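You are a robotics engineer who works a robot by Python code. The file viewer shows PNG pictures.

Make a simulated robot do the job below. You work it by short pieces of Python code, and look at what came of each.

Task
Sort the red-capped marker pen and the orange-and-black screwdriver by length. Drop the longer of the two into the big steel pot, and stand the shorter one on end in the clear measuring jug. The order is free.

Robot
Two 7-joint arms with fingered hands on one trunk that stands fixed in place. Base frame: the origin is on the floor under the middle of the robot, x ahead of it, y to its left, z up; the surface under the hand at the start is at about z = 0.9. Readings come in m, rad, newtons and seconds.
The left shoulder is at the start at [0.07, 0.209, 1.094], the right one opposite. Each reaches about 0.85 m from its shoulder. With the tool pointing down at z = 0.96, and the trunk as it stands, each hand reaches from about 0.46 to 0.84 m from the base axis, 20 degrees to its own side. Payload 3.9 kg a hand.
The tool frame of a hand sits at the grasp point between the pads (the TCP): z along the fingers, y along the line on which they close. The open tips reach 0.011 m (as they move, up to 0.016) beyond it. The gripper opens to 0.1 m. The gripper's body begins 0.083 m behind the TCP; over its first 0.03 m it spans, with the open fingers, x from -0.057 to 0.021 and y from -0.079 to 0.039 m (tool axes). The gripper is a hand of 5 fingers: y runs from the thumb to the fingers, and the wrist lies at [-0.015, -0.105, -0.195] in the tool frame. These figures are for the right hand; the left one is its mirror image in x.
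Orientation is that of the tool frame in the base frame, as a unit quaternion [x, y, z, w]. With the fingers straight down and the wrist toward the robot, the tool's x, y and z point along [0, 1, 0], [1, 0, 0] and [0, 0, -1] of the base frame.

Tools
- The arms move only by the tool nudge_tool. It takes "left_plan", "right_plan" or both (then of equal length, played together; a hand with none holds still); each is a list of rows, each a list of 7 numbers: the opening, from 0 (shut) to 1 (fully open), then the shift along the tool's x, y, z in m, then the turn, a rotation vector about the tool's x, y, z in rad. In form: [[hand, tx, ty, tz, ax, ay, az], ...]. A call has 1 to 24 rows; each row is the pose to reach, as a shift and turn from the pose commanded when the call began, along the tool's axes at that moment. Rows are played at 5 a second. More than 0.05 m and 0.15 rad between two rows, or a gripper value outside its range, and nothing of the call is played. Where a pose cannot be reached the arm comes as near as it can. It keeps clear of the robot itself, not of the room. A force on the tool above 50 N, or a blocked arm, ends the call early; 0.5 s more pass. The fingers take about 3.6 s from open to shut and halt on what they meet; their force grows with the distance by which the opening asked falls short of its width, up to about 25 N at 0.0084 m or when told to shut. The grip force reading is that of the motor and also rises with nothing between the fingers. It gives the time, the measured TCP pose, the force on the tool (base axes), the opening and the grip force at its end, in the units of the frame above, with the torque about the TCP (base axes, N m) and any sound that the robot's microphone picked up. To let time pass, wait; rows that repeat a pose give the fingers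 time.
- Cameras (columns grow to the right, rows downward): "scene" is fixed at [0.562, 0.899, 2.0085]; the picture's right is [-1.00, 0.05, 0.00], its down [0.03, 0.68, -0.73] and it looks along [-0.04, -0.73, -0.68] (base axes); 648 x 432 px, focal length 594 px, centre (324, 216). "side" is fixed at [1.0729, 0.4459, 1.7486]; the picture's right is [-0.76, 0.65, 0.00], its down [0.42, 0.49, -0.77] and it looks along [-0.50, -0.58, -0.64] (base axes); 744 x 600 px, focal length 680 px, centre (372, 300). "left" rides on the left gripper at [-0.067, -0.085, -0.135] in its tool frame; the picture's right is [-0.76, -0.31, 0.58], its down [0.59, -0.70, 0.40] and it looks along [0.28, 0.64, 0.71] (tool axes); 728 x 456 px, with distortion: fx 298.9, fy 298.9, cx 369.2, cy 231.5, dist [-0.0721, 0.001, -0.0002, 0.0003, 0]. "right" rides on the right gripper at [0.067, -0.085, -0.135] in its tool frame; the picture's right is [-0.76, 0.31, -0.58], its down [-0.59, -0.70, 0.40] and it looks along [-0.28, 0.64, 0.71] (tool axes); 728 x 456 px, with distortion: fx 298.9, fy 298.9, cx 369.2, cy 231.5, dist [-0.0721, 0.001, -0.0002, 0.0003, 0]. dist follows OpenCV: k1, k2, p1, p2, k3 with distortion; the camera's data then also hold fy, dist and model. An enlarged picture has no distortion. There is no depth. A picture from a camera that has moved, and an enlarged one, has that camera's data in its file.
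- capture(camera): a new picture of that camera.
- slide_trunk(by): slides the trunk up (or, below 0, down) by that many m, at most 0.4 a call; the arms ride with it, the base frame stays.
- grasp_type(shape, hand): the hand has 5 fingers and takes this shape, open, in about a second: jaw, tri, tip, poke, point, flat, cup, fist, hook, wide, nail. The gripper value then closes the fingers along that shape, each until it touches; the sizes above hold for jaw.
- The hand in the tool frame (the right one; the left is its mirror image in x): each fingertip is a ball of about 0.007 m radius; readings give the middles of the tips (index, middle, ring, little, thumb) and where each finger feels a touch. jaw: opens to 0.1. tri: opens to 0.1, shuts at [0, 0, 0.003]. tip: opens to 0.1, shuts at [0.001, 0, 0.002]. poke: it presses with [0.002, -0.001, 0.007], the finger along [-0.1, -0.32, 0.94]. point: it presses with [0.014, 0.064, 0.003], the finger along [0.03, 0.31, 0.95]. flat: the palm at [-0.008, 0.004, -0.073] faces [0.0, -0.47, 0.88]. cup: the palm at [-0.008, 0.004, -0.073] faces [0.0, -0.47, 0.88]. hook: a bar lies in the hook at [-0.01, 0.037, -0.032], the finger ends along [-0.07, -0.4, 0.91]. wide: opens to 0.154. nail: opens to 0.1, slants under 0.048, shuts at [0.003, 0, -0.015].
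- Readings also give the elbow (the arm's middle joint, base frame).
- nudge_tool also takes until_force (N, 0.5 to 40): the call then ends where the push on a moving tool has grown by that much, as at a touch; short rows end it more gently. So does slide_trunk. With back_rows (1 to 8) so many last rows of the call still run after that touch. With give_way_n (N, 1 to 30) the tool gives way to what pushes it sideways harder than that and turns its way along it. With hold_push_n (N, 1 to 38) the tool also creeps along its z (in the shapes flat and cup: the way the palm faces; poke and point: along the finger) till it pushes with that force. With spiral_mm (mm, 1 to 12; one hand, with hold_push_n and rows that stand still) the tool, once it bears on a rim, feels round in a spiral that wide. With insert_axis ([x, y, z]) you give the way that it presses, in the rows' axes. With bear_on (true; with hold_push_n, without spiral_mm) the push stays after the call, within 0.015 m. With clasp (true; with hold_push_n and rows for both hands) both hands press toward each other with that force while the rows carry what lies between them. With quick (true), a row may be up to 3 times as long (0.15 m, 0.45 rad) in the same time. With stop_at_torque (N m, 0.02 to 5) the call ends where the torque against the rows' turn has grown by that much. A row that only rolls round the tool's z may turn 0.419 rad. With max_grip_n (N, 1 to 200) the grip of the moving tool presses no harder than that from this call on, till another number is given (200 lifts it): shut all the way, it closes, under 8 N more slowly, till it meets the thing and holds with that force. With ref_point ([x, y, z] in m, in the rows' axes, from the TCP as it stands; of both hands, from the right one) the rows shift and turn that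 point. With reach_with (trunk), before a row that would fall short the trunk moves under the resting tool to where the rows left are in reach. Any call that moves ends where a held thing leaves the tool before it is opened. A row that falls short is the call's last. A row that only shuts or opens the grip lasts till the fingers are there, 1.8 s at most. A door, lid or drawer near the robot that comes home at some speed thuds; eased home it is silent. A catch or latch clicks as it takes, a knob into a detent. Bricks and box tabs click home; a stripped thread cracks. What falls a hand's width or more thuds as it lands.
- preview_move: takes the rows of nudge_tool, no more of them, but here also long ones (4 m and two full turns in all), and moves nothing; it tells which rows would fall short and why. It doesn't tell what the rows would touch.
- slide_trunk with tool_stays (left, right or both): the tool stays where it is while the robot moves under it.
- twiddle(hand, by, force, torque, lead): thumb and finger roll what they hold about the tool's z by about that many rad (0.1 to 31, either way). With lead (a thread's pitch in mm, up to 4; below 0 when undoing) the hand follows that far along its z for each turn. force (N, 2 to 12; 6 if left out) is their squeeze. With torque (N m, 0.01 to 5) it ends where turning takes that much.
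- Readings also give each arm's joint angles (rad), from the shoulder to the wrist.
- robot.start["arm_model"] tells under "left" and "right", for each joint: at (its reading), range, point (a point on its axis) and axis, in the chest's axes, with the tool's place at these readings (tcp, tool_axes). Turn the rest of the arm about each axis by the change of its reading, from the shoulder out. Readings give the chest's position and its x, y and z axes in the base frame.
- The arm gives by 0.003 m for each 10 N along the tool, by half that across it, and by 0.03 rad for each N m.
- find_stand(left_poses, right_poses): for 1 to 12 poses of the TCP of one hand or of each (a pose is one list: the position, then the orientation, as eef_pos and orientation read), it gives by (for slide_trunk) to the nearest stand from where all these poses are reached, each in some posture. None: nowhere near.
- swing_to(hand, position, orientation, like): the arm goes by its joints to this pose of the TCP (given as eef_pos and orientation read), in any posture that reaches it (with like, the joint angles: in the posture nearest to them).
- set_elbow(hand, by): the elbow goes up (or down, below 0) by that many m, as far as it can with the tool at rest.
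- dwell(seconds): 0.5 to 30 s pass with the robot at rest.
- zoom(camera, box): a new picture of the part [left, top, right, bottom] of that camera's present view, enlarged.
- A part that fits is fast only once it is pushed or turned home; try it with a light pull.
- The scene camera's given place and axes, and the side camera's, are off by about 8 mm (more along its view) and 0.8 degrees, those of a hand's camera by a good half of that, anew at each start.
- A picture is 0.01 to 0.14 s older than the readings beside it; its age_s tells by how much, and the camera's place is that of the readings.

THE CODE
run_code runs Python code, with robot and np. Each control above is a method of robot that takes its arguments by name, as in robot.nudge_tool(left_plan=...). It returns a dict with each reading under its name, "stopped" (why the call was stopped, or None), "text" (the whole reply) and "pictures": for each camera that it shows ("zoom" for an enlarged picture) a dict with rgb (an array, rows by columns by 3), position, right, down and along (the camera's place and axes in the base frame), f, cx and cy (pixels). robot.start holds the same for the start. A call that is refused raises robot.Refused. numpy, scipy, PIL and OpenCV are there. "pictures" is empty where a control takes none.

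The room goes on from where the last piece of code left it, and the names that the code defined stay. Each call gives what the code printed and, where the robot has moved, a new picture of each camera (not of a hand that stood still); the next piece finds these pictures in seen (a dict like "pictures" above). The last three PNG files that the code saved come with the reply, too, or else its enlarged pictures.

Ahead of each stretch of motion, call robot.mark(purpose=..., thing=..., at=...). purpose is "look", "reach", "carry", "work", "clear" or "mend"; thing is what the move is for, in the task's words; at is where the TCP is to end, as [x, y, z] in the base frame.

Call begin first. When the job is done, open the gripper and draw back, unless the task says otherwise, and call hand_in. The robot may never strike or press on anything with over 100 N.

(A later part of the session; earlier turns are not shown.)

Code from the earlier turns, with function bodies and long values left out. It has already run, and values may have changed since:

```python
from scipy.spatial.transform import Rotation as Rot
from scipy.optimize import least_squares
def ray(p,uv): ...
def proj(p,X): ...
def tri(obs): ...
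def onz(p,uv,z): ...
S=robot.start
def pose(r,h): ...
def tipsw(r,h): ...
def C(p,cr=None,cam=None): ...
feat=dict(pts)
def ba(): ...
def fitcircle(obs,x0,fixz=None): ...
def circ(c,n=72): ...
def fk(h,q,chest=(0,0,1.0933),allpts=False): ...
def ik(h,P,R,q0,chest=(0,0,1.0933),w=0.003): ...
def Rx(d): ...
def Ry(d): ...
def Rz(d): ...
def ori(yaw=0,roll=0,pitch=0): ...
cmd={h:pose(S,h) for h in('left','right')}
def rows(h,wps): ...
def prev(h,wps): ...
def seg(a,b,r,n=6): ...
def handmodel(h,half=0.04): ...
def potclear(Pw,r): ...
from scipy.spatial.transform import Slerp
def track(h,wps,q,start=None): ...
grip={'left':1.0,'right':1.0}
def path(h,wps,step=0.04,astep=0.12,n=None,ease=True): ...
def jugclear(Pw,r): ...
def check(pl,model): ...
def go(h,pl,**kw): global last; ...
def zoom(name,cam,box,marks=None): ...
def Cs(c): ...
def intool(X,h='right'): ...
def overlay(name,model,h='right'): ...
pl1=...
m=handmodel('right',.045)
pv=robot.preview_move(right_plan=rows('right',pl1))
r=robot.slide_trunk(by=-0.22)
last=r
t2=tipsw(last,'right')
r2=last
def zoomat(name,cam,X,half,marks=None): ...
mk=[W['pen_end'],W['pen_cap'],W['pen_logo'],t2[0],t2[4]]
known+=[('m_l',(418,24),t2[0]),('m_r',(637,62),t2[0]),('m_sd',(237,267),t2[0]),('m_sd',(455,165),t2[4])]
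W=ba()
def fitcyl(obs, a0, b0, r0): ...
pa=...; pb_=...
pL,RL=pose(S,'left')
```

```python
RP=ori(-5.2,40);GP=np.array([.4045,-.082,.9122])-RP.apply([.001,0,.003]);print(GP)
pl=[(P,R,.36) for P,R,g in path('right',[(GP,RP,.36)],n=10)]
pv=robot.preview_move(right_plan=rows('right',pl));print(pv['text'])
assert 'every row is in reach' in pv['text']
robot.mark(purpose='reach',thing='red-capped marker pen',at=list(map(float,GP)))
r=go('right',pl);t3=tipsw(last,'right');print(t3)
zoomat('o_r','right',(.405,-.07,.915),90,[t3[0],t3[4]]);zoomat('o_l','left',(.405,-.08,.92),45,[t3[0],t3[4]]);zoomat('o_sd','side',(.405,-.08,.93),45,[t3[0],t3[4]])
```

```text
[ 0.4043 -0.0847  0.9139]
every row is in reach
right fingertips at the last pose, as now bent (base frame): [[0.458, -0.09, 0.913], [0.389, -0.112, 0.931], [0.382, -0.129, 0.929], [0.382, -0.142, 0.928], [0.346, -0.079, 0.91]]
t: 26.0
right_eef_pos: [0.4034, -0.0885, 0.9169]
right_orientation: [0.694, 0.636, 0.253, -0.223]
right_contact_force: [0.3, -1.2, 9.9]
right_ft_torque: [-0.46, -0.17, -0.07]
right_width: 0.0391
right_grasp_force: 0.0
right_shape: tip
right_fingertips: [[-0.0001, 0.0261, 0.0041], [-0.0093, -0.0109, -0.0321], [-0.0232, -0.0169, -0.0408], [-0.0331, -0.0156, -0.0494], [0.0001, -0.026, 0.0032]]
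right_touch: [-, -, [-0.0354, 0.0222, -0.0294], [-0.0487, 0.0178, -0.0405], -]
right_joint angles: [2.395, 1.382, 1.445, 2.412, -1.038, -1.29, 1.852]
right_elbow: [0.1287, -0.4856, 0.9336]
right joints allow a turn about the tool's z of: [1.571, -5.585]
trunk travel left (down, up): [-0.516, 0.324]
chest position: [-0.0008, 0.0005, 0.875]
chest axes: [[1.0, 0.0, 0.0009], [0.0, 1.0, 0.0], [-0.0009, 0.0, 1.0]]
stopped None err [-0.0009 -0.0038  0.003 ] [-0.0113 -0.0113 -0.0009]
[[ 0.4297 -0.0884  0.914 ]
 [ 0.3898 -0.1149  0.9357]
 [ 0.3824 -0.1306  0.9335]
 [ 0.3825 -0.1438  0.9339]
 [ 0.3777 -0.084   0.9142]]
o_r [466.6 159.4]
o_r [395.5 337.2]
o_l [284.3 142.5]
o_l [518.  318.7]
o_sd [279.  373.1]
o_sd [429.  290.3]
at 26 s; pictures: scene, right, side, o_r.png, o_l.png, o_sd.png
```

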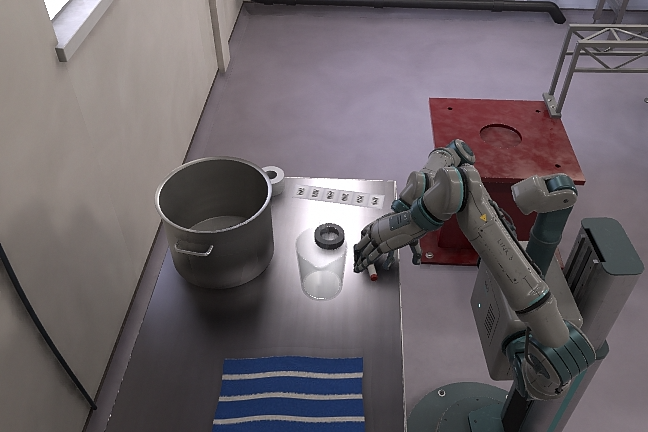

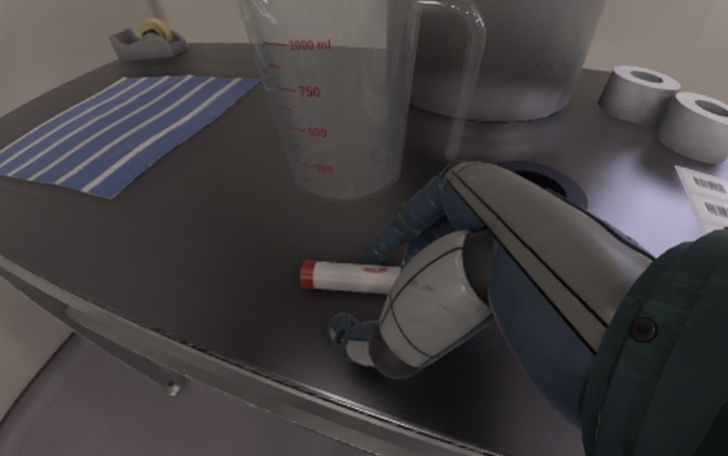

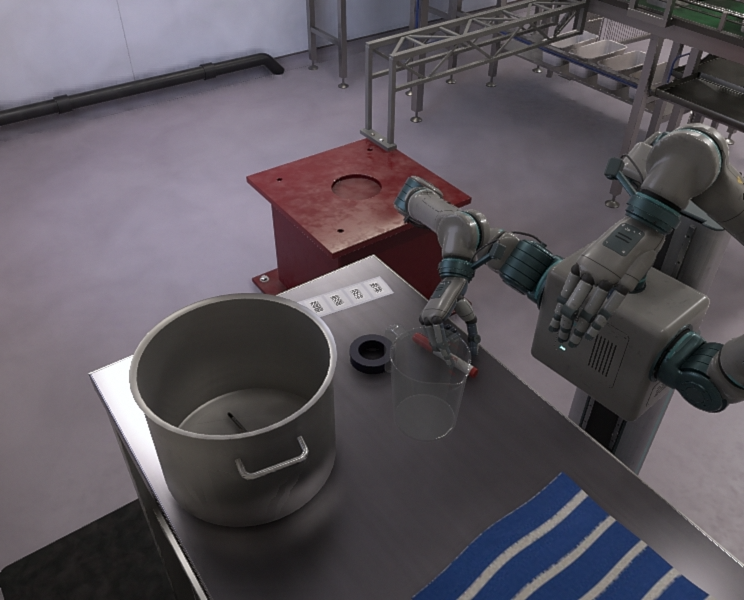

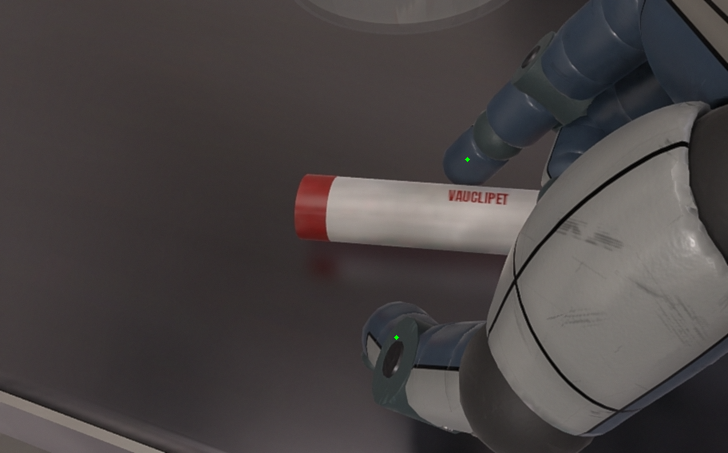

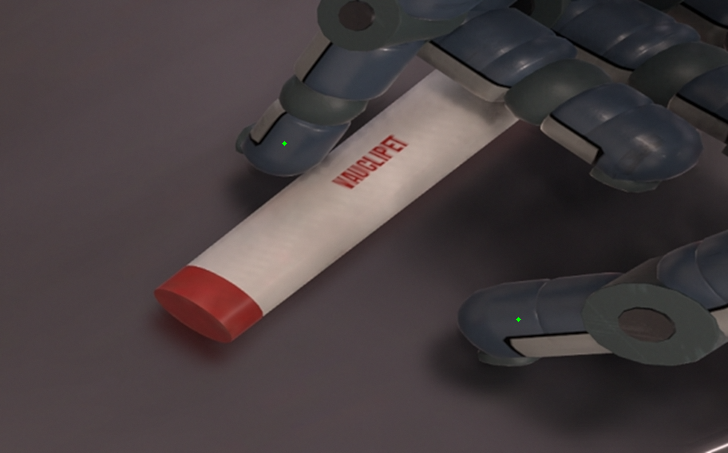

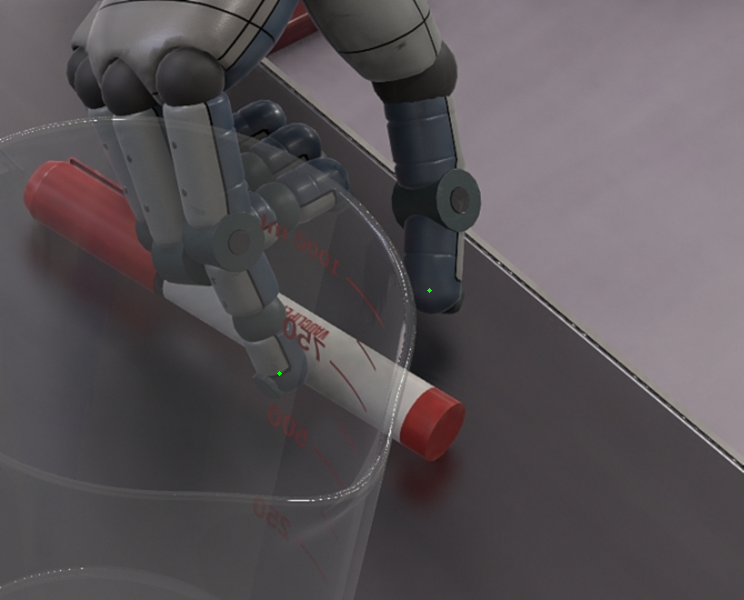

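```python
print(last['text'])
e1,e=tri([(C('o_l'),(192,316)),(C('o_sd'),(445,431)),(C('o_r'),(305,207))]);print('flat end',e1,e)
c1_=onz(C('o_sd'),(38,183),.9107);print('cap',c1_,np.linalg.norm(c1_-e1))
pa,pb_=fitcyl([('o_r',(340,177),0),('o_r',(335,241),0),('o_r',(530,189),0),('o_r',(500,254),0),('o_l',(195,258),0),('o_l',(270,309),0),('o_l',(420,80),0),('o_l',(505,130),0),('o_sd',(420,381),0),('o_sd',(395,437),0),('o_sd',(60,236),1),('o_sd',(140,286),1)],c1_,e1,[.0084,.009])
print('yaw',np.degrees(np.arctan2(-(pb_-pa)[0],(pb_-pa)[1])))
p,R=pose(last,'right');print(p+R.apply([[-0.0354, 0.0222, -0.0294], [-0.0487, 0.0178, -0.0405]]))
zoomat('q_sd','side',(.45,-.13,.93),80,[W['tape'],pa,pb_])
zoomat('q_sc','scene',(.45,-.13,.93),60,[W['tape'],pa,pb_])
```

```text
t: 26.0
left_eef_pos: [0.4156, 0.1182, 1.1614]
left_orientation: [0.725, 0.689, 0.001, 0.001]
left_contact_force: [0.2, -0.3, 0.2]
left_ft_torque: [-0.02, 0.02, -0.02]
left_width: 0.0998
left_grasp_force: 0.1
left_shape: jaw
left_fingertips: [[-0.0059, 0.0555, -0.0001], [0.0107, 0.0566, 0.0038], [0.0282, 0.0583, 0.0], [0.0438, 0.0526, -0.0203], [0.0008, -0.0567, 0.0027]]
left_joint angles: [2.96, 0.489, 1.11, 1.246, -0.199, -2.107, 1.337]
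left_elbow: [0.1297, 0.3182, 1.1334]
right_eef_pos: [0.4034, -0.0885, 0.9169]
right_orientation: [0.694, 0.636, 0.253, -0.223]
right_contact_force: [0.3, -1.2, 9.9]
right_ft_torque: [-0.46, -0.17, -0.07]
right_width: 0.0391
right_grasp_force: 0.0
right_shape: tip
right_fingertips: [[-0.0001, 0.0261, 0.0041], [-0.0093, -0.0109, -0.0321], [-0.0232, -0.0169, -0.0408], [-0.0331, -0.0156, -0.0494], [0.0001, -0.026, 0.0032]]
right_touch: [-, -, [-0.0354, 0.0222, -0.0294], [-0.0487, 0.0178, -0.0405], -]
right_joint angles: [2.395, 1.382, 1.445, 2.412, -1.038, -1.29, 1.852]
right_elbow: [0.1287, -0.4856, 0.9336]
right joints allow a turn about the tool's z of: [1.571, -5.585]
trunk travel left (down, up): [-0.516, 0.324]
chest position: [-0.0008, 0.0005, 0.875]
chest axes: [[1.0, 0.0, 0.0009], [0.0, 1.0, 0.0], [-0.0009, 0.0, 1.0]]
flat end [ 0.4094 -0.0487  0.9093] [0.0011 0.0008 0.0008]
cap [ 0.4251 -0.1832  0.9107] 0.13542116088706385
axis [ 0.426  -0.1831  0.9087] [ 0.4095 -0.0487  0.9099] r [0.0083 0.0075] res 0.0007611831109012339
yaw 7.016136550481839
[[ 0.4213 -0.1364  0.9174]
 [ 0.4153 -0.1532  0.9175]]
q_sd [174.9 298.8]
q_sd [330.7 253.2]
q_sd [561.  389.5]
q_sc [233.2 160. ]
q_sc [352.8 184. ]
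q_sc [393.2 323.7]
at 26 s; pictures: q_sd.png, q_sc.png
```

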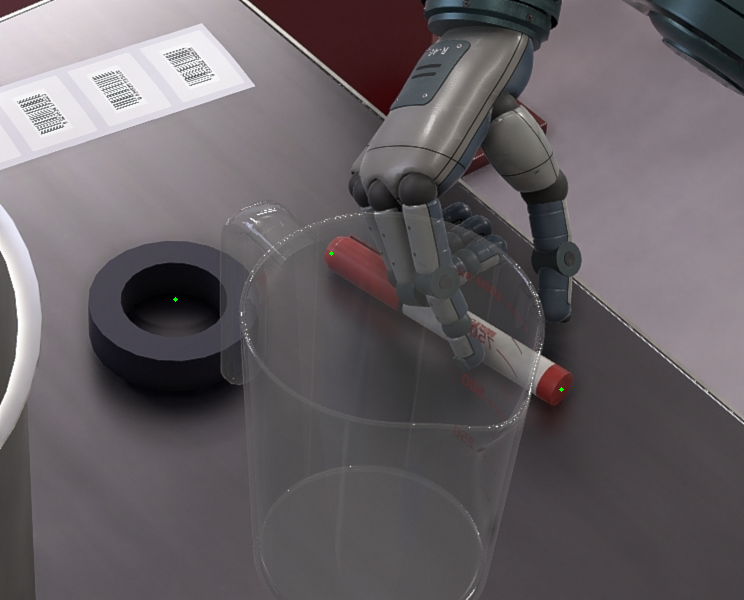

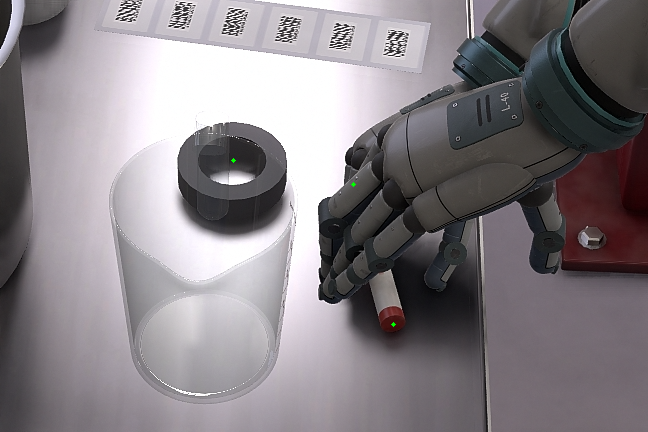

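```python
RP=ori(6.7,40);GP=np.array([.4232,-.170,.9118])-RP.apply([.0,0,.0035]);print(GP)
c=cmd['right'][0]
pl=path('right',[(c+[-.001,-.004,.02],ori(-5,40),.36),(c+[.008,-.045,.032],ori(1,40),.36),(GP+[0,-.002,.024],RP,.36)],step=.02)
pv=robot.preview_move(right_plan=rows('right',pl));print(len(pl),pv['text'])
assert 'every row is in reach' in pv['text']
check(pl,handmodel('right',.03))
robot.mark(purpose='mend',thing='red-capped marker pen',at=list(map(float,GP)))
r=go('right',pl);t3=tipsw(last,'right');print(t3)
mk=[t3[0],t3[4],e1,c1_]
zoomat('o_r','right',(.42,-.13,.915),100,mk);zoomat('o_l','left',(.42,-.12,.92),55,mk);zoomat('o_sd','side',(.42,-.14,.93),50,mk)
```

```text
[ 0.4235 -0.1722  0.9145]
8 every row is in reach
right fingertips at the last pose, as now bent (base frame): [[0.447, -0.17, 0.934], [0.415, -0.204, 0.956], [0.411, -0.222, 0.953], [0.414, -0.234, 0.954], [0.397, -0.177, 0.935]]
jug [0.048 0.049 0.052 0.056 0.056 0.06  0.064 0.067]
pot [0.206 0.205 0.201 0.193 0.187 0.183 0.18  0.179]
t: 28.1
right_eef_pos: [0.4228, -0.1761, 0.9369]
right_orientation: [0.625, 0.702, 0.229, -0.255]
right_contact_force: [-0.6, 0.1, 0.1]
right_ft_torque: [-0.01, 0.04, -0.02]
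right_width: 0.0387
right_grasp_force: 0.1
right_shape: tip
right_fingertips: [[-0.0005, 0.0251, 0.0043], [-0.0093, -0.0109, -0.0321], [-0.0244, -0.0158, -0.0399], [-0.0339, -0.0155, -0.0475], [0.0001, -0.026, 0.0032]]
right_joint angles: [2.37, 1.531, 1.424, 2.152, -0.677, -1.386, 1.255]
right_elbow: [0.1052, -0.4955, 0.9038]
right joints allow a turn about the tool's z of: [1.92, -2.793]
trunk travel left (down, up): [-0.516, 0.324]
chest position: [-0.0001, 0.0005, 0.875]
chest axes: [[1.0, 0.0, 0.0], [0.0, 1.0, 0.0], [0.0, 0.0, 1.0]]
stopped None err [-0.0007 -0.0019 -0.0016] [ 0.0015 -0.0026 -0.002 ]
[[ 0.4475 -0.1709  0.9334]
 [ 0.4151 -0.205   0.9554]
 [ 0.4121 -0.222   0.9517]
 [ 0.4138 -0.234   0.9514]
 [ 0.3967 -0.177   0.9344]]
o_r [529.3 158.8]
o_r [467.8 310.6]
o_r [175.7 173.7]
o_r [538.7 271.6]
o_l [553.2   9.6]
o_l [863.6  98.6]
o_l [207.  445.7]
o_l [683.6  73.9]
o_sd [237.6 283.8]
o_sd [347.1 195.8]
o_sd [626.3 510.5]
o_sd [260.4 284.7]
at 28 s; pictures: scene, right, side, o_r.png, o_l.png, o_sd.png
```

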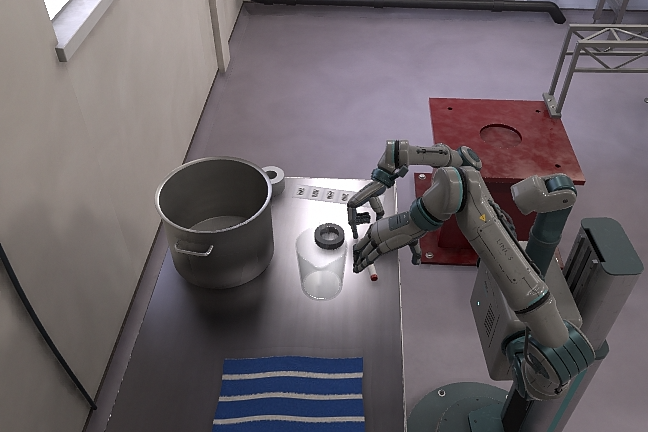

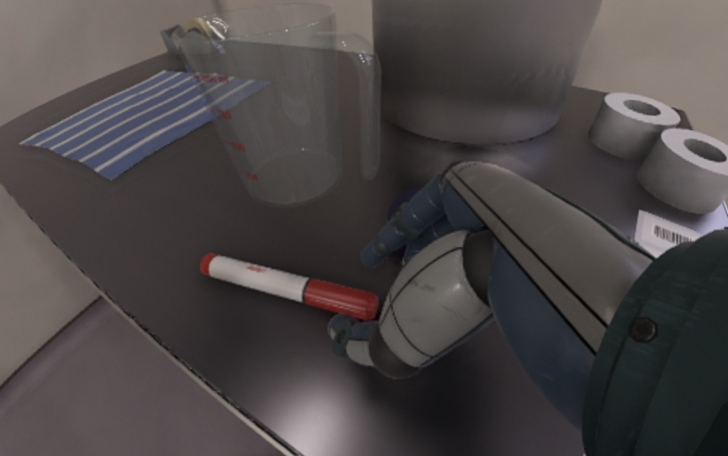

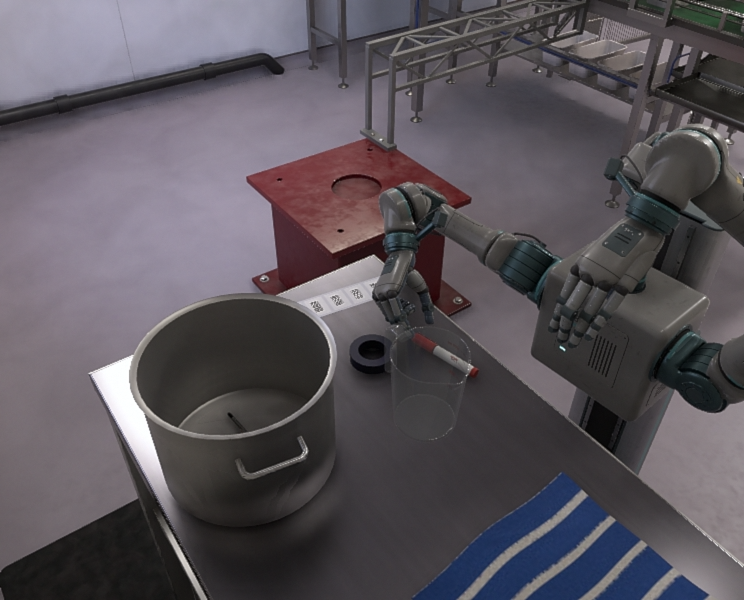

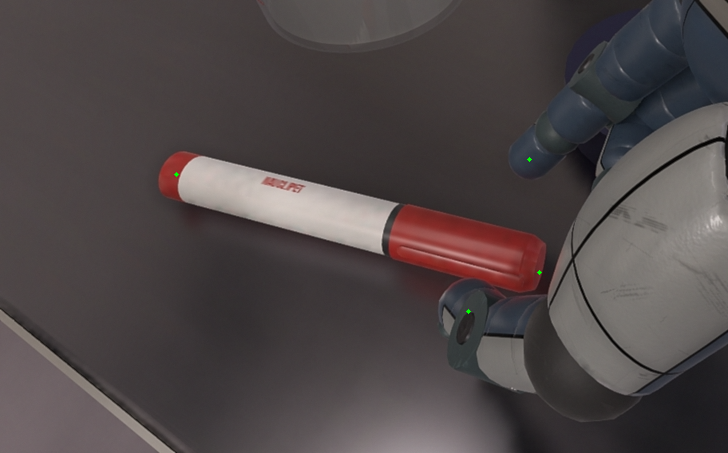

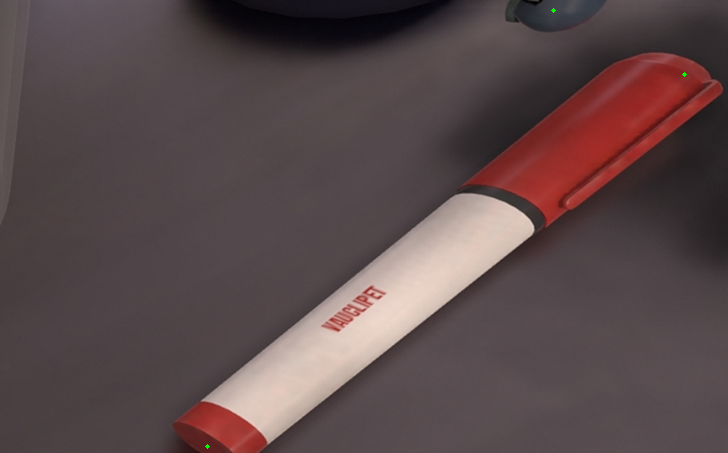

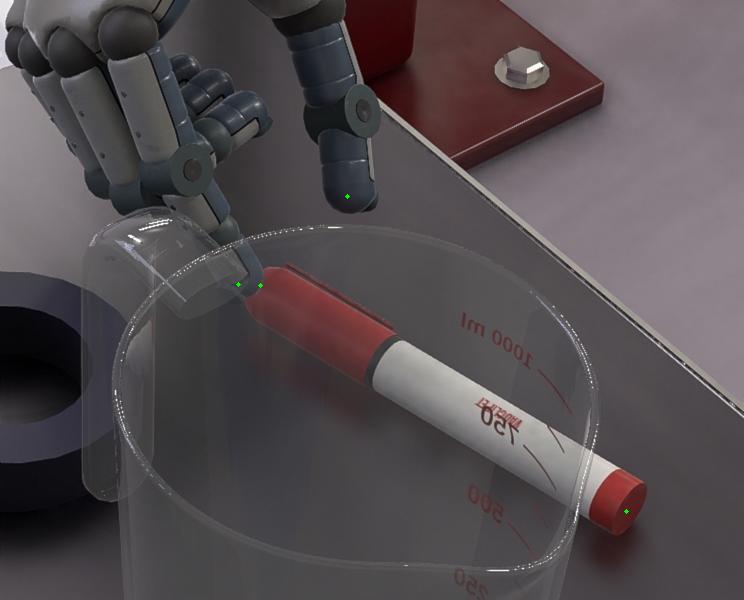

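```python
pa,pb_=fitcyl([('o_r',(205,157),0),('o_r',(190,204),0),('o_r',(392,201),0),('o_r',(375,251),0),('o_r',(420,207),1),('o_r',(520,232),1),('o_r',(400,260),1),
('o_l',(208,395),0),('o_l',(275,437),0),('o_l',(445,202),0),('o_l',(525,241),0),('o_l',(470,180),1),('o_l',(600,73),1),
('o_sd',(410,344),0),('o_sd',(380,392),0),('o_sd',(605,461),0),('o_sd',(580,513),0),('o_sd',(270,327),1),('o_sd',(355,379),1)],c1_,e1,[.0084,.009])
print('yaw',np.degrees(np.arctan2(-(pb_-pa)[0],(pb_-pa)[1])))
g=pa+(pb_-pa)/np.linalg.norm(pb_-pa)*.013;print(g)
assert np.linalg.norm(g-[.4235,-.17,.910])<.003
GP=np.array([g[0]+.0008,g[1]+.001,.9118])-RP.apply([.0,0,.0035]);print(GP)
robot.mark(purpose='reach',thing='red-capped marker pen',at=list(map(float,GP)))
r=go('right',path('right',[(GP,RP,.34)],n=4),until_force=4);print(tipsw(last,'right'))
def redat(X):
    p=robot.capture(camera='right')['pictures']['right'];u,v=proj(C(p,cam='right'),X);c=np.array(p['rgb'])[int(v)-2:int(v)+3,int(u)-2:int(u)+3].reshape(-1,3).mean(0);print(c);return c[0]>1.8*c[1]
if not r['stopped'] and redat(pa+(pb_-pa)*.2):
    r=go('right',[(GP,RP,0.)],max_grip_n=10)
t3=tipsw(last,'right');mk=[t3[0],t3[4]]
zoomat('o_r','right',(.42,-.14,.915),100,mk);zoomat('o_l','left',(.42,-.14,.92),55,mk);zoomat('o_sd','side',(.42,-.14,.93),50,mk)
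```

```text
axis [ 0.4267 -0.183   0.9115] [ 0.4093 -0.0487  0.9101] r [0.0083 0.0088] res 0.0005783307625203005
yaw 7.41574902091546
[ 0.4251 -0.1701  0.9114]
[ 0.4261 -0.1713  0.9145]
t: 29.5
right_eef_pos: [0.425, -0.1718, 0.913]
right_orientation: [0.625, 0.701, 0.229, -0.255]
right_contact_force: [0.8, 0.7, 0.4]
right_ft_torque: [-0.02, 0.0, -0.01]
right_width: 0.0366
right_grasp_force: 0.1
right_shape: tip
right_fingertips: [[0.0015, 0.0241, 0.0037], [-0.0083, -0.0124, -0.032], [-0.0241, -0.0168, -0.0412], [-0.0329, -0.0159, -0.049], [0.0001, -0.026, 0.0032]]
right_joint angles: [2.342, 1.566, 1.389, 2.201, -0.737, -1.325, 1.227]
right_elbow: [0.0958, -0.4955, 0.89]
right joints allow a turn about the tool's z of: [2.269, -5.236]
trunk travel left (down, up): [-0.516, 0.324]
chest position: [-0.0001, 0.0005, 0.875]
chest axes: [[1.0, 0.0, 0.0], [0.0, 1.0, 0.0], [0.0, 0.0, 1.0]]
stopped None err [-0.0011 -0.0005 -0.0015] [ 0.002  -0.0021 -0.0033]
[[ 0.4485 -0.1656  0.9112]
 [ 0.4157 -0.2     0.9321]
 [ 0.4134 -0.2184  0.929 ]
 [ 0.4156 -0.23    0.9293]
 [ 0.3989 -0.1726  0.9106]]
[123.16  63.6   61.2 ]
t: 31.6
right_eef_pos: [0.4252, -0.1716, 0.913]
right_orientation: [0.626, 0.701, 0.229, -0.255]
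right_contact_force: [-0.2, -0.5, 0.8]
right_mean force: [-0.1, -0.04, -0.17]
right_ft_torque: [-0.04, 0.01, -0.02]
right_width: 0.0183
right_grasp_force: 10.4
right_shape: tip
right_fingertips: [[0.0003, 0.0185, 0.0029], [-0.0088, -0.0149, -0.0385], [-0.0233, -0.0185, -0.0477], [-0.0323, -0.0173, -0.0574], [0.0003, -0.0109, 0.0017]]
right_touch: [[0.0013, 0.0132, 0.0026], -, -, -, [-0.0001, -0.0051, 0.003]]
right_joint angles: [2.342, 1.564, 1.389, 2.201, -0.737, -1.325, 1.227]
right_elbow: [0.0958, -0.4955, 0.89]
right joints allow a turn about the tool's z of: [2.269, -5.236]
trunk travel left (down, up): [-0.516, 0.324]
chest position: [-0.0001, 0.0005, 0.875]
chest axes: [[1.0, 0.0, 0.0], [0.0, 1.0, 0.0], [0.0, 0.0, 1.0]]
stopped None err [-0.0009 -0.0003 -0.0015] [ 0.0014 -0.0016 -0.0047]
o_r [500.6 199.2]
o_r [468.1 282.7]
o_l [492.4 132.9]
o_l [650.6 181.4]
o_sd [252.3 338.9]
o_sd [313.6 286.2]
at 32 s; pictures: scene, right, side, o_r.png, o_l.png, o_sd.png
```

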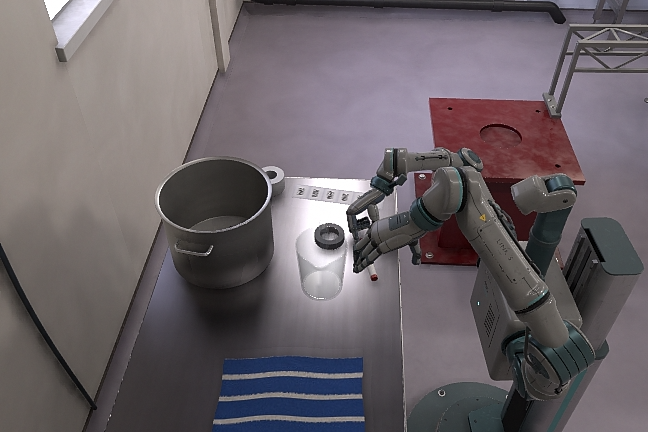

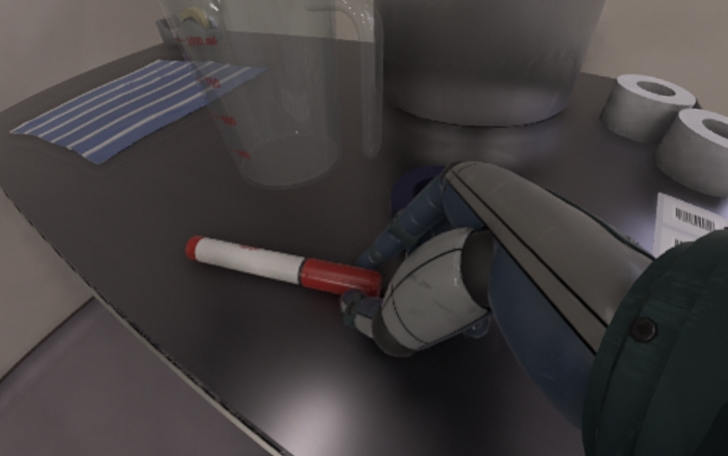

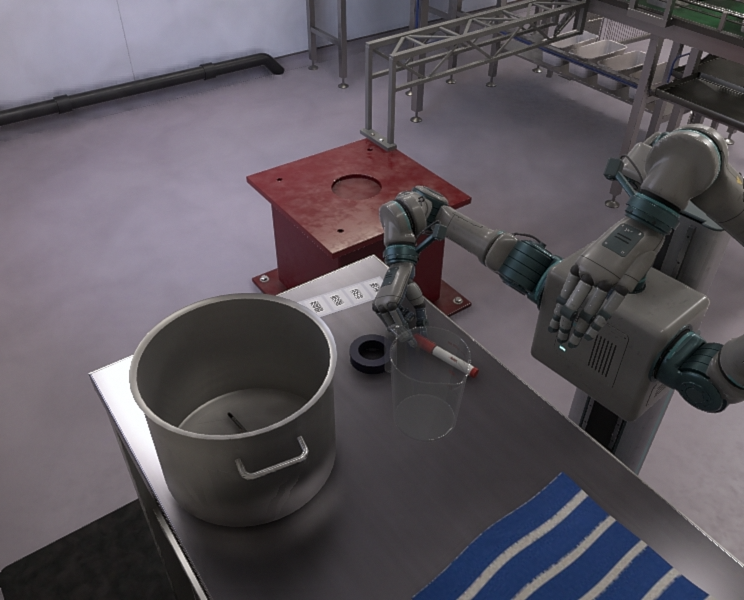

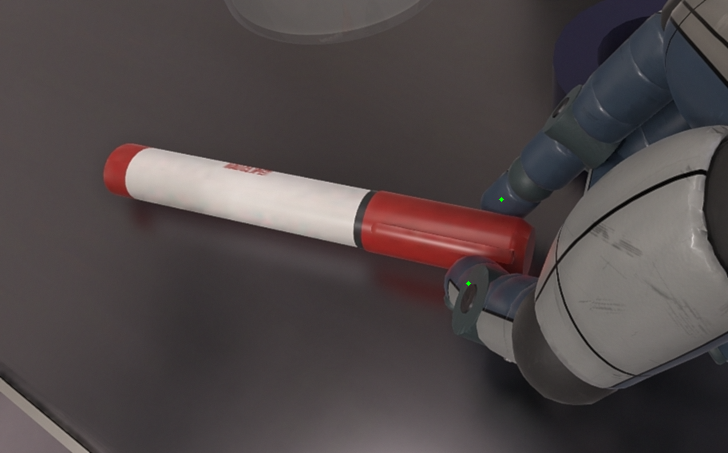

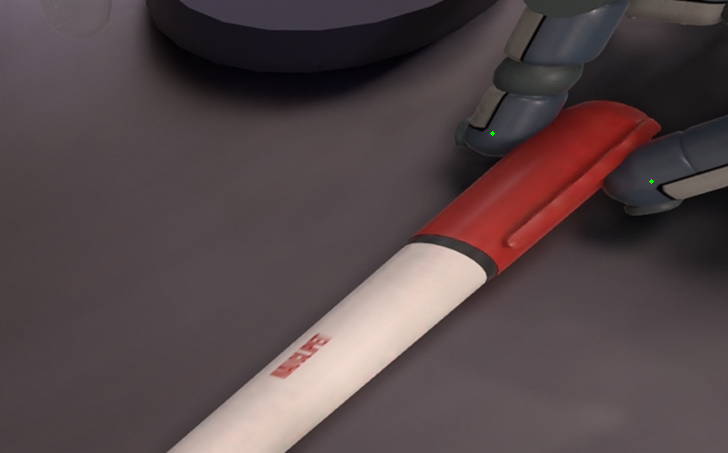

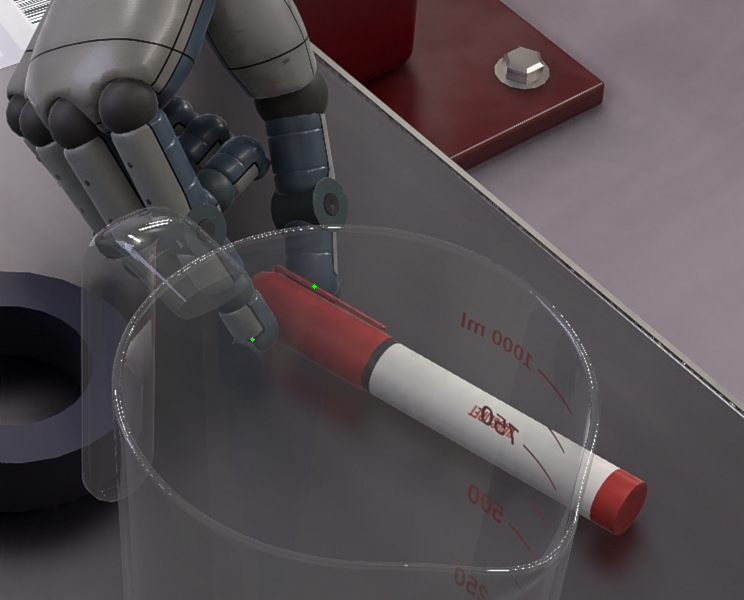

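```python
jr=fitcircle([('sd2',[(206,205),(345,89),(542,212),(250,123),(480,127),(240,275),(330,318)]),
 ('sc2',[(211,162),(428,165),(250,107),(310,86),(226,205),(412,205)]),
 ('l2',[(320,77),(482,195),(200,125),(420,101),(440,275),(340,328)]),
 ('r1',[(582,163),(520,91),(540,217),(480,228),(560,121)])],[.53,-.04,1.05,.06]);JUG=jr[:2]
jb=fitcircle([('sd2',[(228,460),(340,369),(474,468),(360,558),(270,530),(440,535),(430,398),(265,391)]),
 ('sc2',[(247,330),(395,328),(320,385),(320,271)]),
 ('l2',[(335,230),(237,305),(265,255),(420,254)]),('r1',[(470,189),(425,203),(525,207)])],[.53,-.04,.91,.05])
gT=np.array([.0005,.004,.0027]);eT=intool(np.array([.4093,-.0487,.910]));dT=(eT-gT)/np.linalg.norm(eT-gT);print(eT,dT,np.linalg.norm(eT-gT))
def upright(R,dT):
    d=R.apply(dT);ax=np.cross(d,[0,0,-1]);return Rot.from_rotvec(ax/np.linalg.norm(ax)*np.arccos(-d[2]))*R
RU=upright(ori(70,-50),dT);TU=np.r_[JUG,1.188]-RU.apply(gT)
sl=Slerp([0,1],Rot.concatenate([RP,RU]))
pl=path('right',[(GP+[-.002,0,.04],sl(.01),0),((.425,-.165,1.05),sl(.25),0),((.465,-.125,1.165),sl(.66),0),(TU,RU,0)],step=.025,astep=.115)
print(len(pl));check(pl,handmodel('right',.02));penm=np.array(seg(gT,eT,.009,12));check(pl,penm)
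print('hang',np.round([jugclear(P+R.apply(gT)+np.outer(np.linspace(0,.122,12),[0,0,-1]),.009).min() for P,R,g in pl],3))
print(np.array([P+R.apply(eT) for P,R,g in pl]).round(3))
print(np.round([(a[1].inv()*b[1]).magnitude() for a,b in zip(pl,pl[1:])],3))
pv=robot.preview_move(right_plan=rows('right',pl+[(TU-[0,0,.16],RU,0)]));print(pv['text'])
```

```text
[ 0.5379 -0.0401  1.0449  0.0595] 0.0017124071439007585
[ 0.5385 -0.0396  0.9061  0.0464] 0.0035113256732984405
[ 0.0929 -0.002   0.0821] [ 0.7577 -0.0495  0.6508] 0.12194284913166668
20
jug [0.078 0.071 0.065 0.06  0.059 0.06  0.065 0.072 0.082 0.091 0.099 0.106
 0.111 0.114 0.117 0.118 0.12  0.125 0.128 0.13 ]
pot [0.185 0.186 0.187 0.185 0.182 0.179 0.176 0.173 0.17  0.167 0.165 0.163
 0.161 0.16  0.158 0.156 0.155 0.154 0.152 0.149]
jug [0.068 0.068 0.069 0.071 0.074 0.076 0.077 0.075 0.071 0.066 0.06  0.052
 0.042 0.031 0.018 0.007 0.011 0.029 0.043 0.05 ]
pot [0.213 0.214 0.214 0.214 0.214 0.213 0.213 0.21  0.205 0.2   0.195 0.191
 0.186 0.182 0.176 0.167 0.157 0.145 0.137 0.133]
hang [0.107 0.1   0.089 0.08  0.077 0.076 0.074 0.07  0.065 0.057 0.049 0.041
 0.035 0.03  0.015 0.002 0.009 0.029 0.043 0.05 ]
[[ 0.409 -0.049  0.921]
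 [ 0.408 -0.049  0.939]
 [ 0.405 -0.049  0.96 ]
 [ 0.401 -0.049  0.976]
 [ 0.396 -0.051  0.989]
 [ 0.392 -0.054  0.999]
 [ 0.39  -0.057  1.007]
 [ 0.391 -0.061  1.017]
 [ 0.395 -0.063  1.027]
 [ 0.402 -0.065  1.038]
 [ 0.41  -0.066  1.047]
 [ 0.42  -0.067  1.055]
 [ 0.431 -0.067  1.059]
 [ 0.444 -0.067  1.06 ]
 [ 0.459 -0.065  1.062]
 [ 0.476 -0.061  1.063]
 [ 0.495 -0.056  1.065]
 [ 0.517 -0.048  1.066]
 [ 0.531 -0.043  1.066]
 [ 0.538 -0.04   1.066]]
[0.004 0.038 0.087 0.12  0.135 0.132 0.122 0.113 0.107 0.103 0.101 0.102
 0.105 0.108 0.11  0.111 0.111 0.072 0.033]
every row is in reach
right fingertips at the last pose, as now bent (base frame): [[0.542, -0.028, 1.027], [0.506, -0.052, 1.06], [0.507, -0.058, 1.076], [0.506, -0.056, 1.089], [0.532, -0.055, 1.027]]
at 32 s; pictures: scene, side
```

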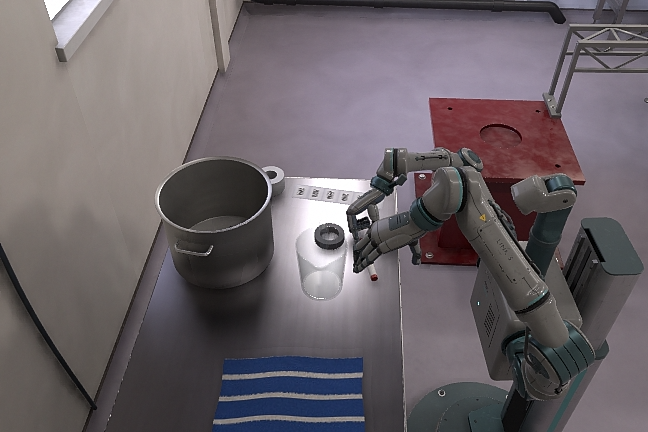

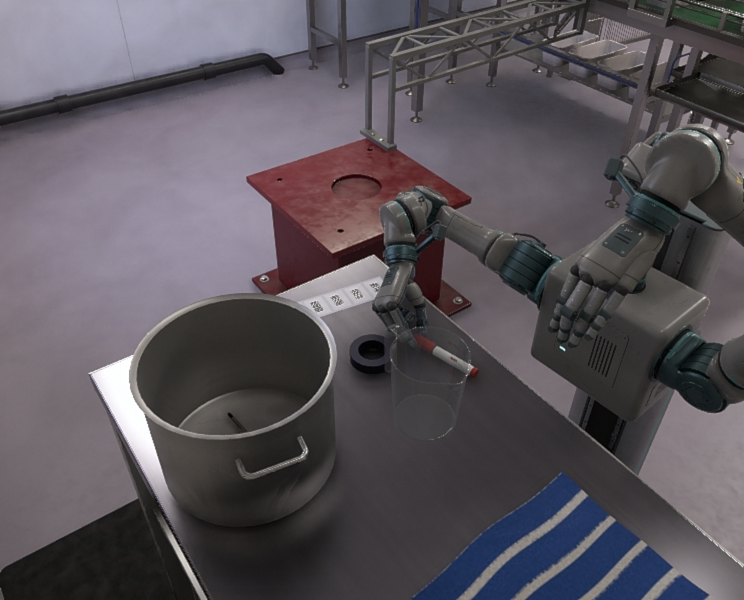

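```python
TU=np.r_[JUG,1.195]-RU.apply(gT)
pl=path('right',[(GP+[-.002,0,.04],sl(.02),0),((.425,-.165,1.06),sl(.25),0),((.46,-.125,1.175),sl(.64),0),((.50,-.082,1.202),sl(.87),0),(TU,RU,0)],step=.025,astep=.115)
print(len(pl));check(pl,penm)
assert len(pl)<=24
robot.mark(purpose='carry',thing='red-capped marker pen',at=[float(TU[0]),float(TU[1]),1.03])
r=go('right',pl)
p,R=pose(last,'right');mk=[p+R.apply(gT),p+R.apply(eT)];mid=(mk[0]+mk[1])/2
zoomat('u_r','right',mid,90,mk);zoomat('u_sc','scene',mid,50,mk);zoomat('u_sd','side',mid,60,mk)
```

```text
20
jug [0.068 0.069 0.069 0.071 0.073 0.075 0.076 0.075 0.072 0.068 0.063 0.057
 0.049 0.04  0.032 0.025 0.024 0.033 0.046 0.053]
pot [0.213 0.214 0.214 0.214 0.214 0.213 0.213 0.211 0.207 0.202 0.199 0.196
 0.193 0.19  0.184 0.175 0.162 0.148 0.137 0.133]
t: 36.2
right_eef_pos: [0.5348, -0.0435, 1.1958]
right_orientation: [0.169, 0.892, -0.052, 0.416]
right_contact_force: [-0.2, 0.2, -0.8]
right_ft_torque: [0.03, 0.01, 0.01]
right_width: 0.0183
right_grasp_force: 10.1
right_shape: tip
right_fingertips: [[0.0003, 0.0185, 0.0029], [-0.0082, -0.015, -0.0492], [-0.0232, -0.0189, -0.0555], [-0.0322, -0.0173, -0.0629], [0.0012, -0.0105, 0.002]]
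right_touch: [[0.0011, 0.0136, 0.003], -, -, -, [0.0016, -0.005, 0.0032]]
right_joint angles: [2.429, 0.429, 1.796, 1.18, -0.958, -1.688, -0.061]
right_elbow: [0.2443, -0.3041, 1.0847]
right joints allow a turn about the tool's z of: [2.094, -0.698]
trunk travel left (down, up): [-0.516, 0.324]
chest position: [-0.0001, -0.0, 0.8738]
chest axes: [[1.0, 0.0, 0.0001], [0.0, 1.0, 0.0], [-0.0001, 0.0, 1.0]]
stopped None err [-0.0001 -0.0001 -0.0011] [-0.0026 -0.0023 -0.0032]
u_r [595.6 265.2]
u_r [199.3 185.6]
u_sc [326.3 125.7]
u_sc [326.5 301.8]
u_sd [389.6 130.7]
u_sd [359.  463.2]
at 36 s; pictures: scene, right, side, u_r.png, u_sc.png, u_sd.png
```

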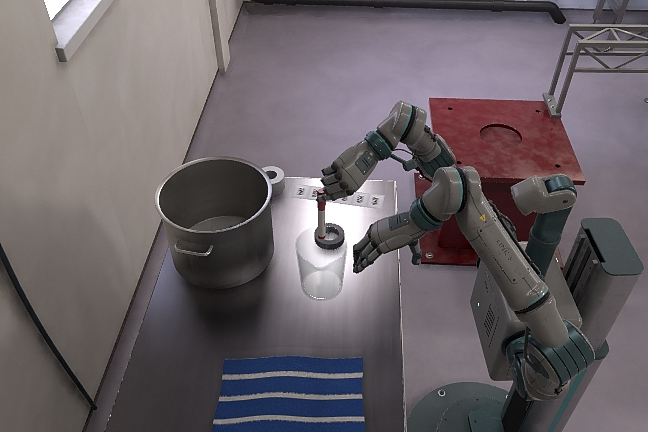

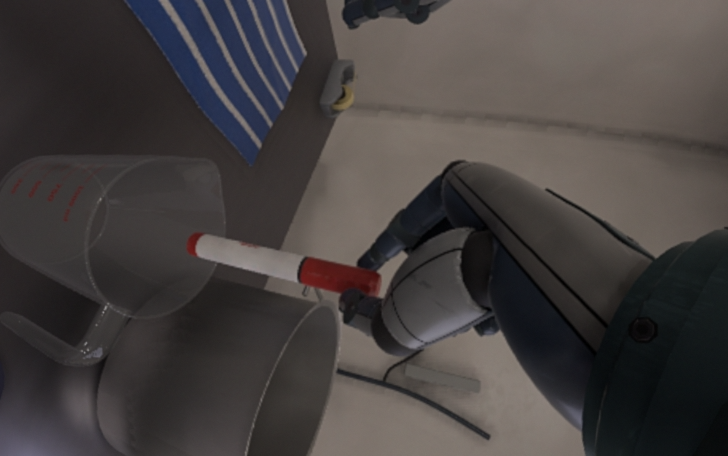

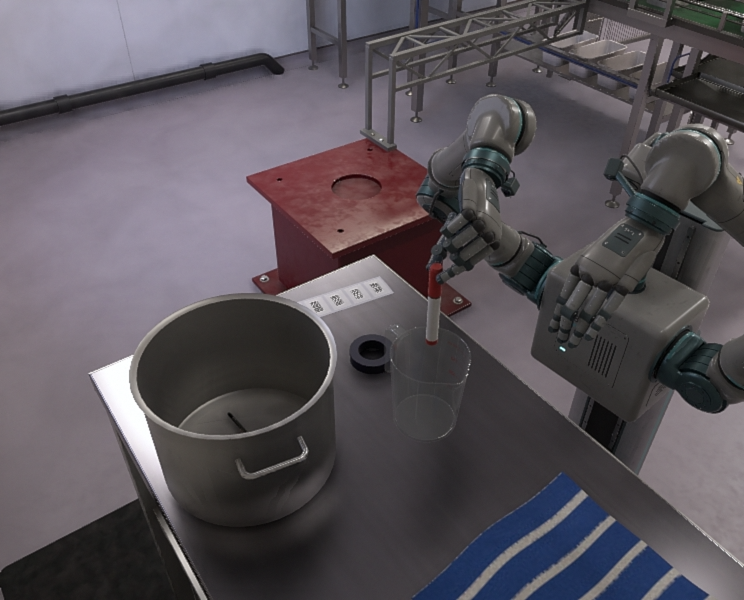

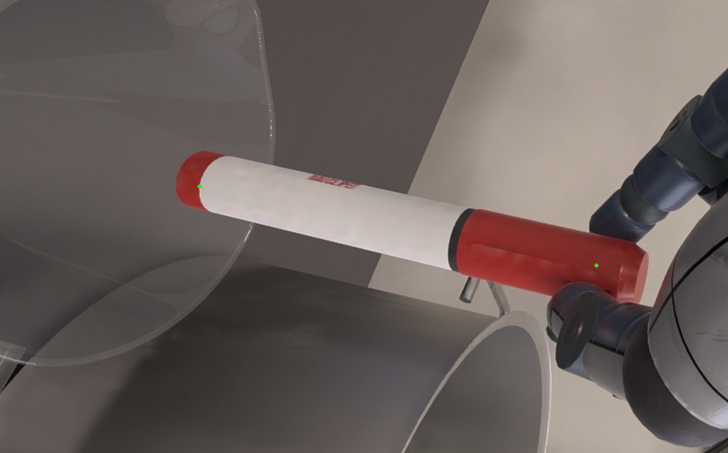

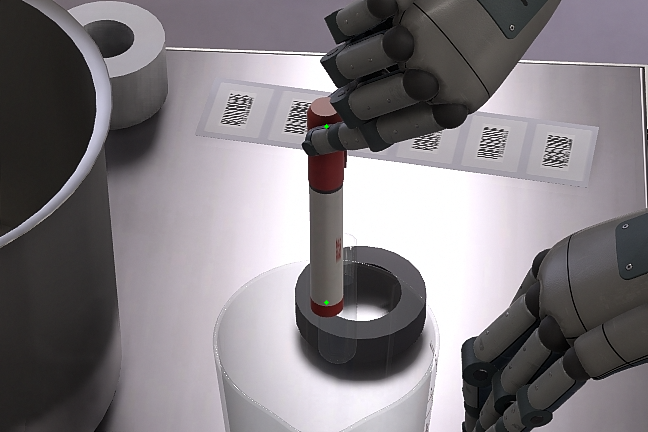

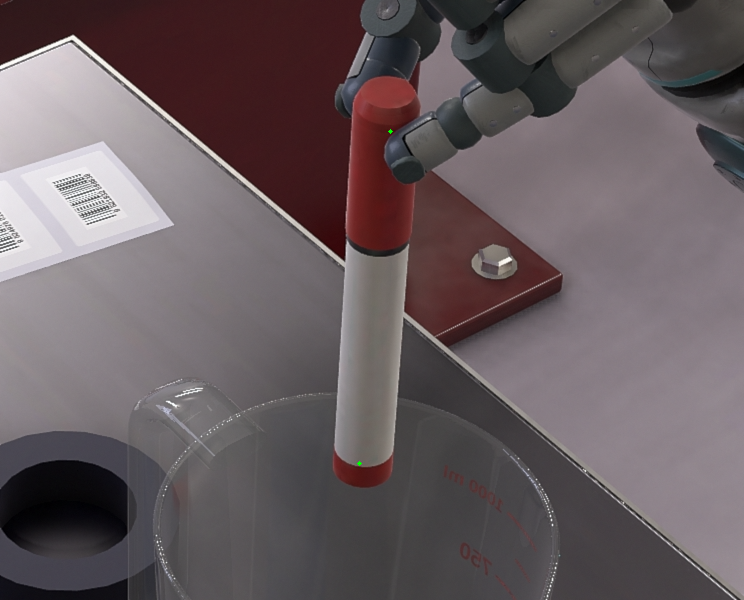

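```python
from scipy.ndimage import map_coordinates
def edges(name,a,b,ts,rad,k,search=6):
    q=C(name);im=np.array(q['rgb']).astype(float);out=[]
    for t in ts:
        X=a+(b-a)*t;n=np.cross(b-a,X-q['position']);n/=np.linalg.norm(n)
        for s in(1,-1):
            u=proj(q,X+s*rad*n);c=proj(q,X);w=(u-c)/np.linalg.norm(u-c)
            ss=np.arange(-search,search,.25);pp=u+ss[:,None]*w
            v=np.array([map_coordinates(im[:,:,i],[pp[:,1],pp[:,0]],order=1) for i in range(3)]).T
            gsum=np.linalg.norm(v[6:]-v[:-6],axis=1);i=gsum.argmax()+3
            if gsum.max()>25: out.append((name,tuple(pp[i]),k))
    return out
p,R=pose(last,'right');a,b=p+R.apply(gT),p+R.apply(eT)
for it in range(2):
    obs=[]
    for n in('u_r','u_sc','u_sd'): obs+=edges(n,a,b,np.linspace(.36,.88,8),.0083,0,8-4*it)+edges(n,a,b,[.16,.22],.009,1,8-4*it)
    a,b=fitcyl(obs,a,b,[.0083,.009]);d=(b-a)/np.linalg.norm(b-a);print(len(obs),np.degrees(d[:2]))
top,e=tri([(C('u_sc'),(325,107)),(C('u_sd'),(388,94))]);print('top',top,e)
for n,u1,u2 in(('idx DIP',(340,136),(452,121)),('idx PIP',(372,133),(540,85))):
    X,e=tri([(C('u_sc'),u1),(C('u_sd'),u2)]);print(n,intool(X),e)
gT2=intool(a);dT2=R.inv().apply(d);eT2=gT2+dT2*.122
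# finger model in the pinch, shut and slightly opened
def pinchmodel(op):
    s=seg((.0005,.0185+op,.003),(.003,.027+op*.8,-.012),.008,3)+seg((.003,.027+op*.8,-.012),(.006,.036+op*.5,-.034),.009,3)+[np.r_[.006,.036+op*.5,-.034,.012]]+seg((.006,.036+op*.5,-.034),(.011,.029,-.076),.011)
    s+=seg((.001,-.0105-op,.002),(.002,-.024-op*.7,-.021),.009,3)+[np.r_[.002,-.024-op*.7,-.021,.0135]]+seg((.002,-.024-op*.7,-.021),(.002,-.03-op*.4,-.055),.011)+seg((.002,-.03-op*.4,-.06),(.002,-.028,-.095),.017)
    return np.array(s+seg((.005,.018,-.082),(0,-.05,-.135),.02)+[np.r_[.071,-.095,-.15,.028]])
RU2=upright(RU,dT2);fwd=RU2.apply([0,0,1]);fwd[2]=0;fwd/=np.linalg.norm(fwd)
for off in(0,.005,.01,.015):
    T=np.r_[JUG,.905]+fwd*off-RU2.apply(eT2)
    print(off,T,[round(jugclear(T+RU2.apply(m[:,:3]),m[:,3]).min(),4) for m in(pinchmodel(0),pinchmodel(.012))])
overlay('u_sd',pinchmodel(0));overlay('u_r',pinchmodel(0)[:-7])
```

```text
axis [ 0.5375 -0.0418  1.1939] [ 0.5395 -0.0383  1.0719] r [0.0085 0.0092] res 0.002908102971467783
60 [0.9623 1.6361]
axis [ 0.5379 -0.0416  1.1939] [ 0.5385 -0.0386  1.0719] r [0.0085 0.0093] res 0.0008154711602608028
60 [0.2797 1.4307]
top [ 0.5384 -0.0413  1.2054] [0.0003 0.0003]
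idx DIP [ 0.0018  0.0177 -0.0114] [0.0009 0.0009]
idx PIP [ 0.0033  0.0283 -0.0351] [0.0003 0.0003]
0 [ 0.5348 -0.0419  1.029 ] [np.float64(-0.0038), np.float64(-0.0064)]
0.005 [ 0.5395 -0.0436  1.029 ] [np.float64(-0.0012), np.float64(-0.0034)]
0.01 [ 0.5442 -0.0452  1.029 ] [np.float64(0.0006), np.float64(-0.0009)]
0.015 [ 0.549  -0.0468  1.029 ] [np.float64(0.0021), np.float64(0.0006)]
at 36 s; pictures: u_sd_ov.png, u_r_ov.png
```

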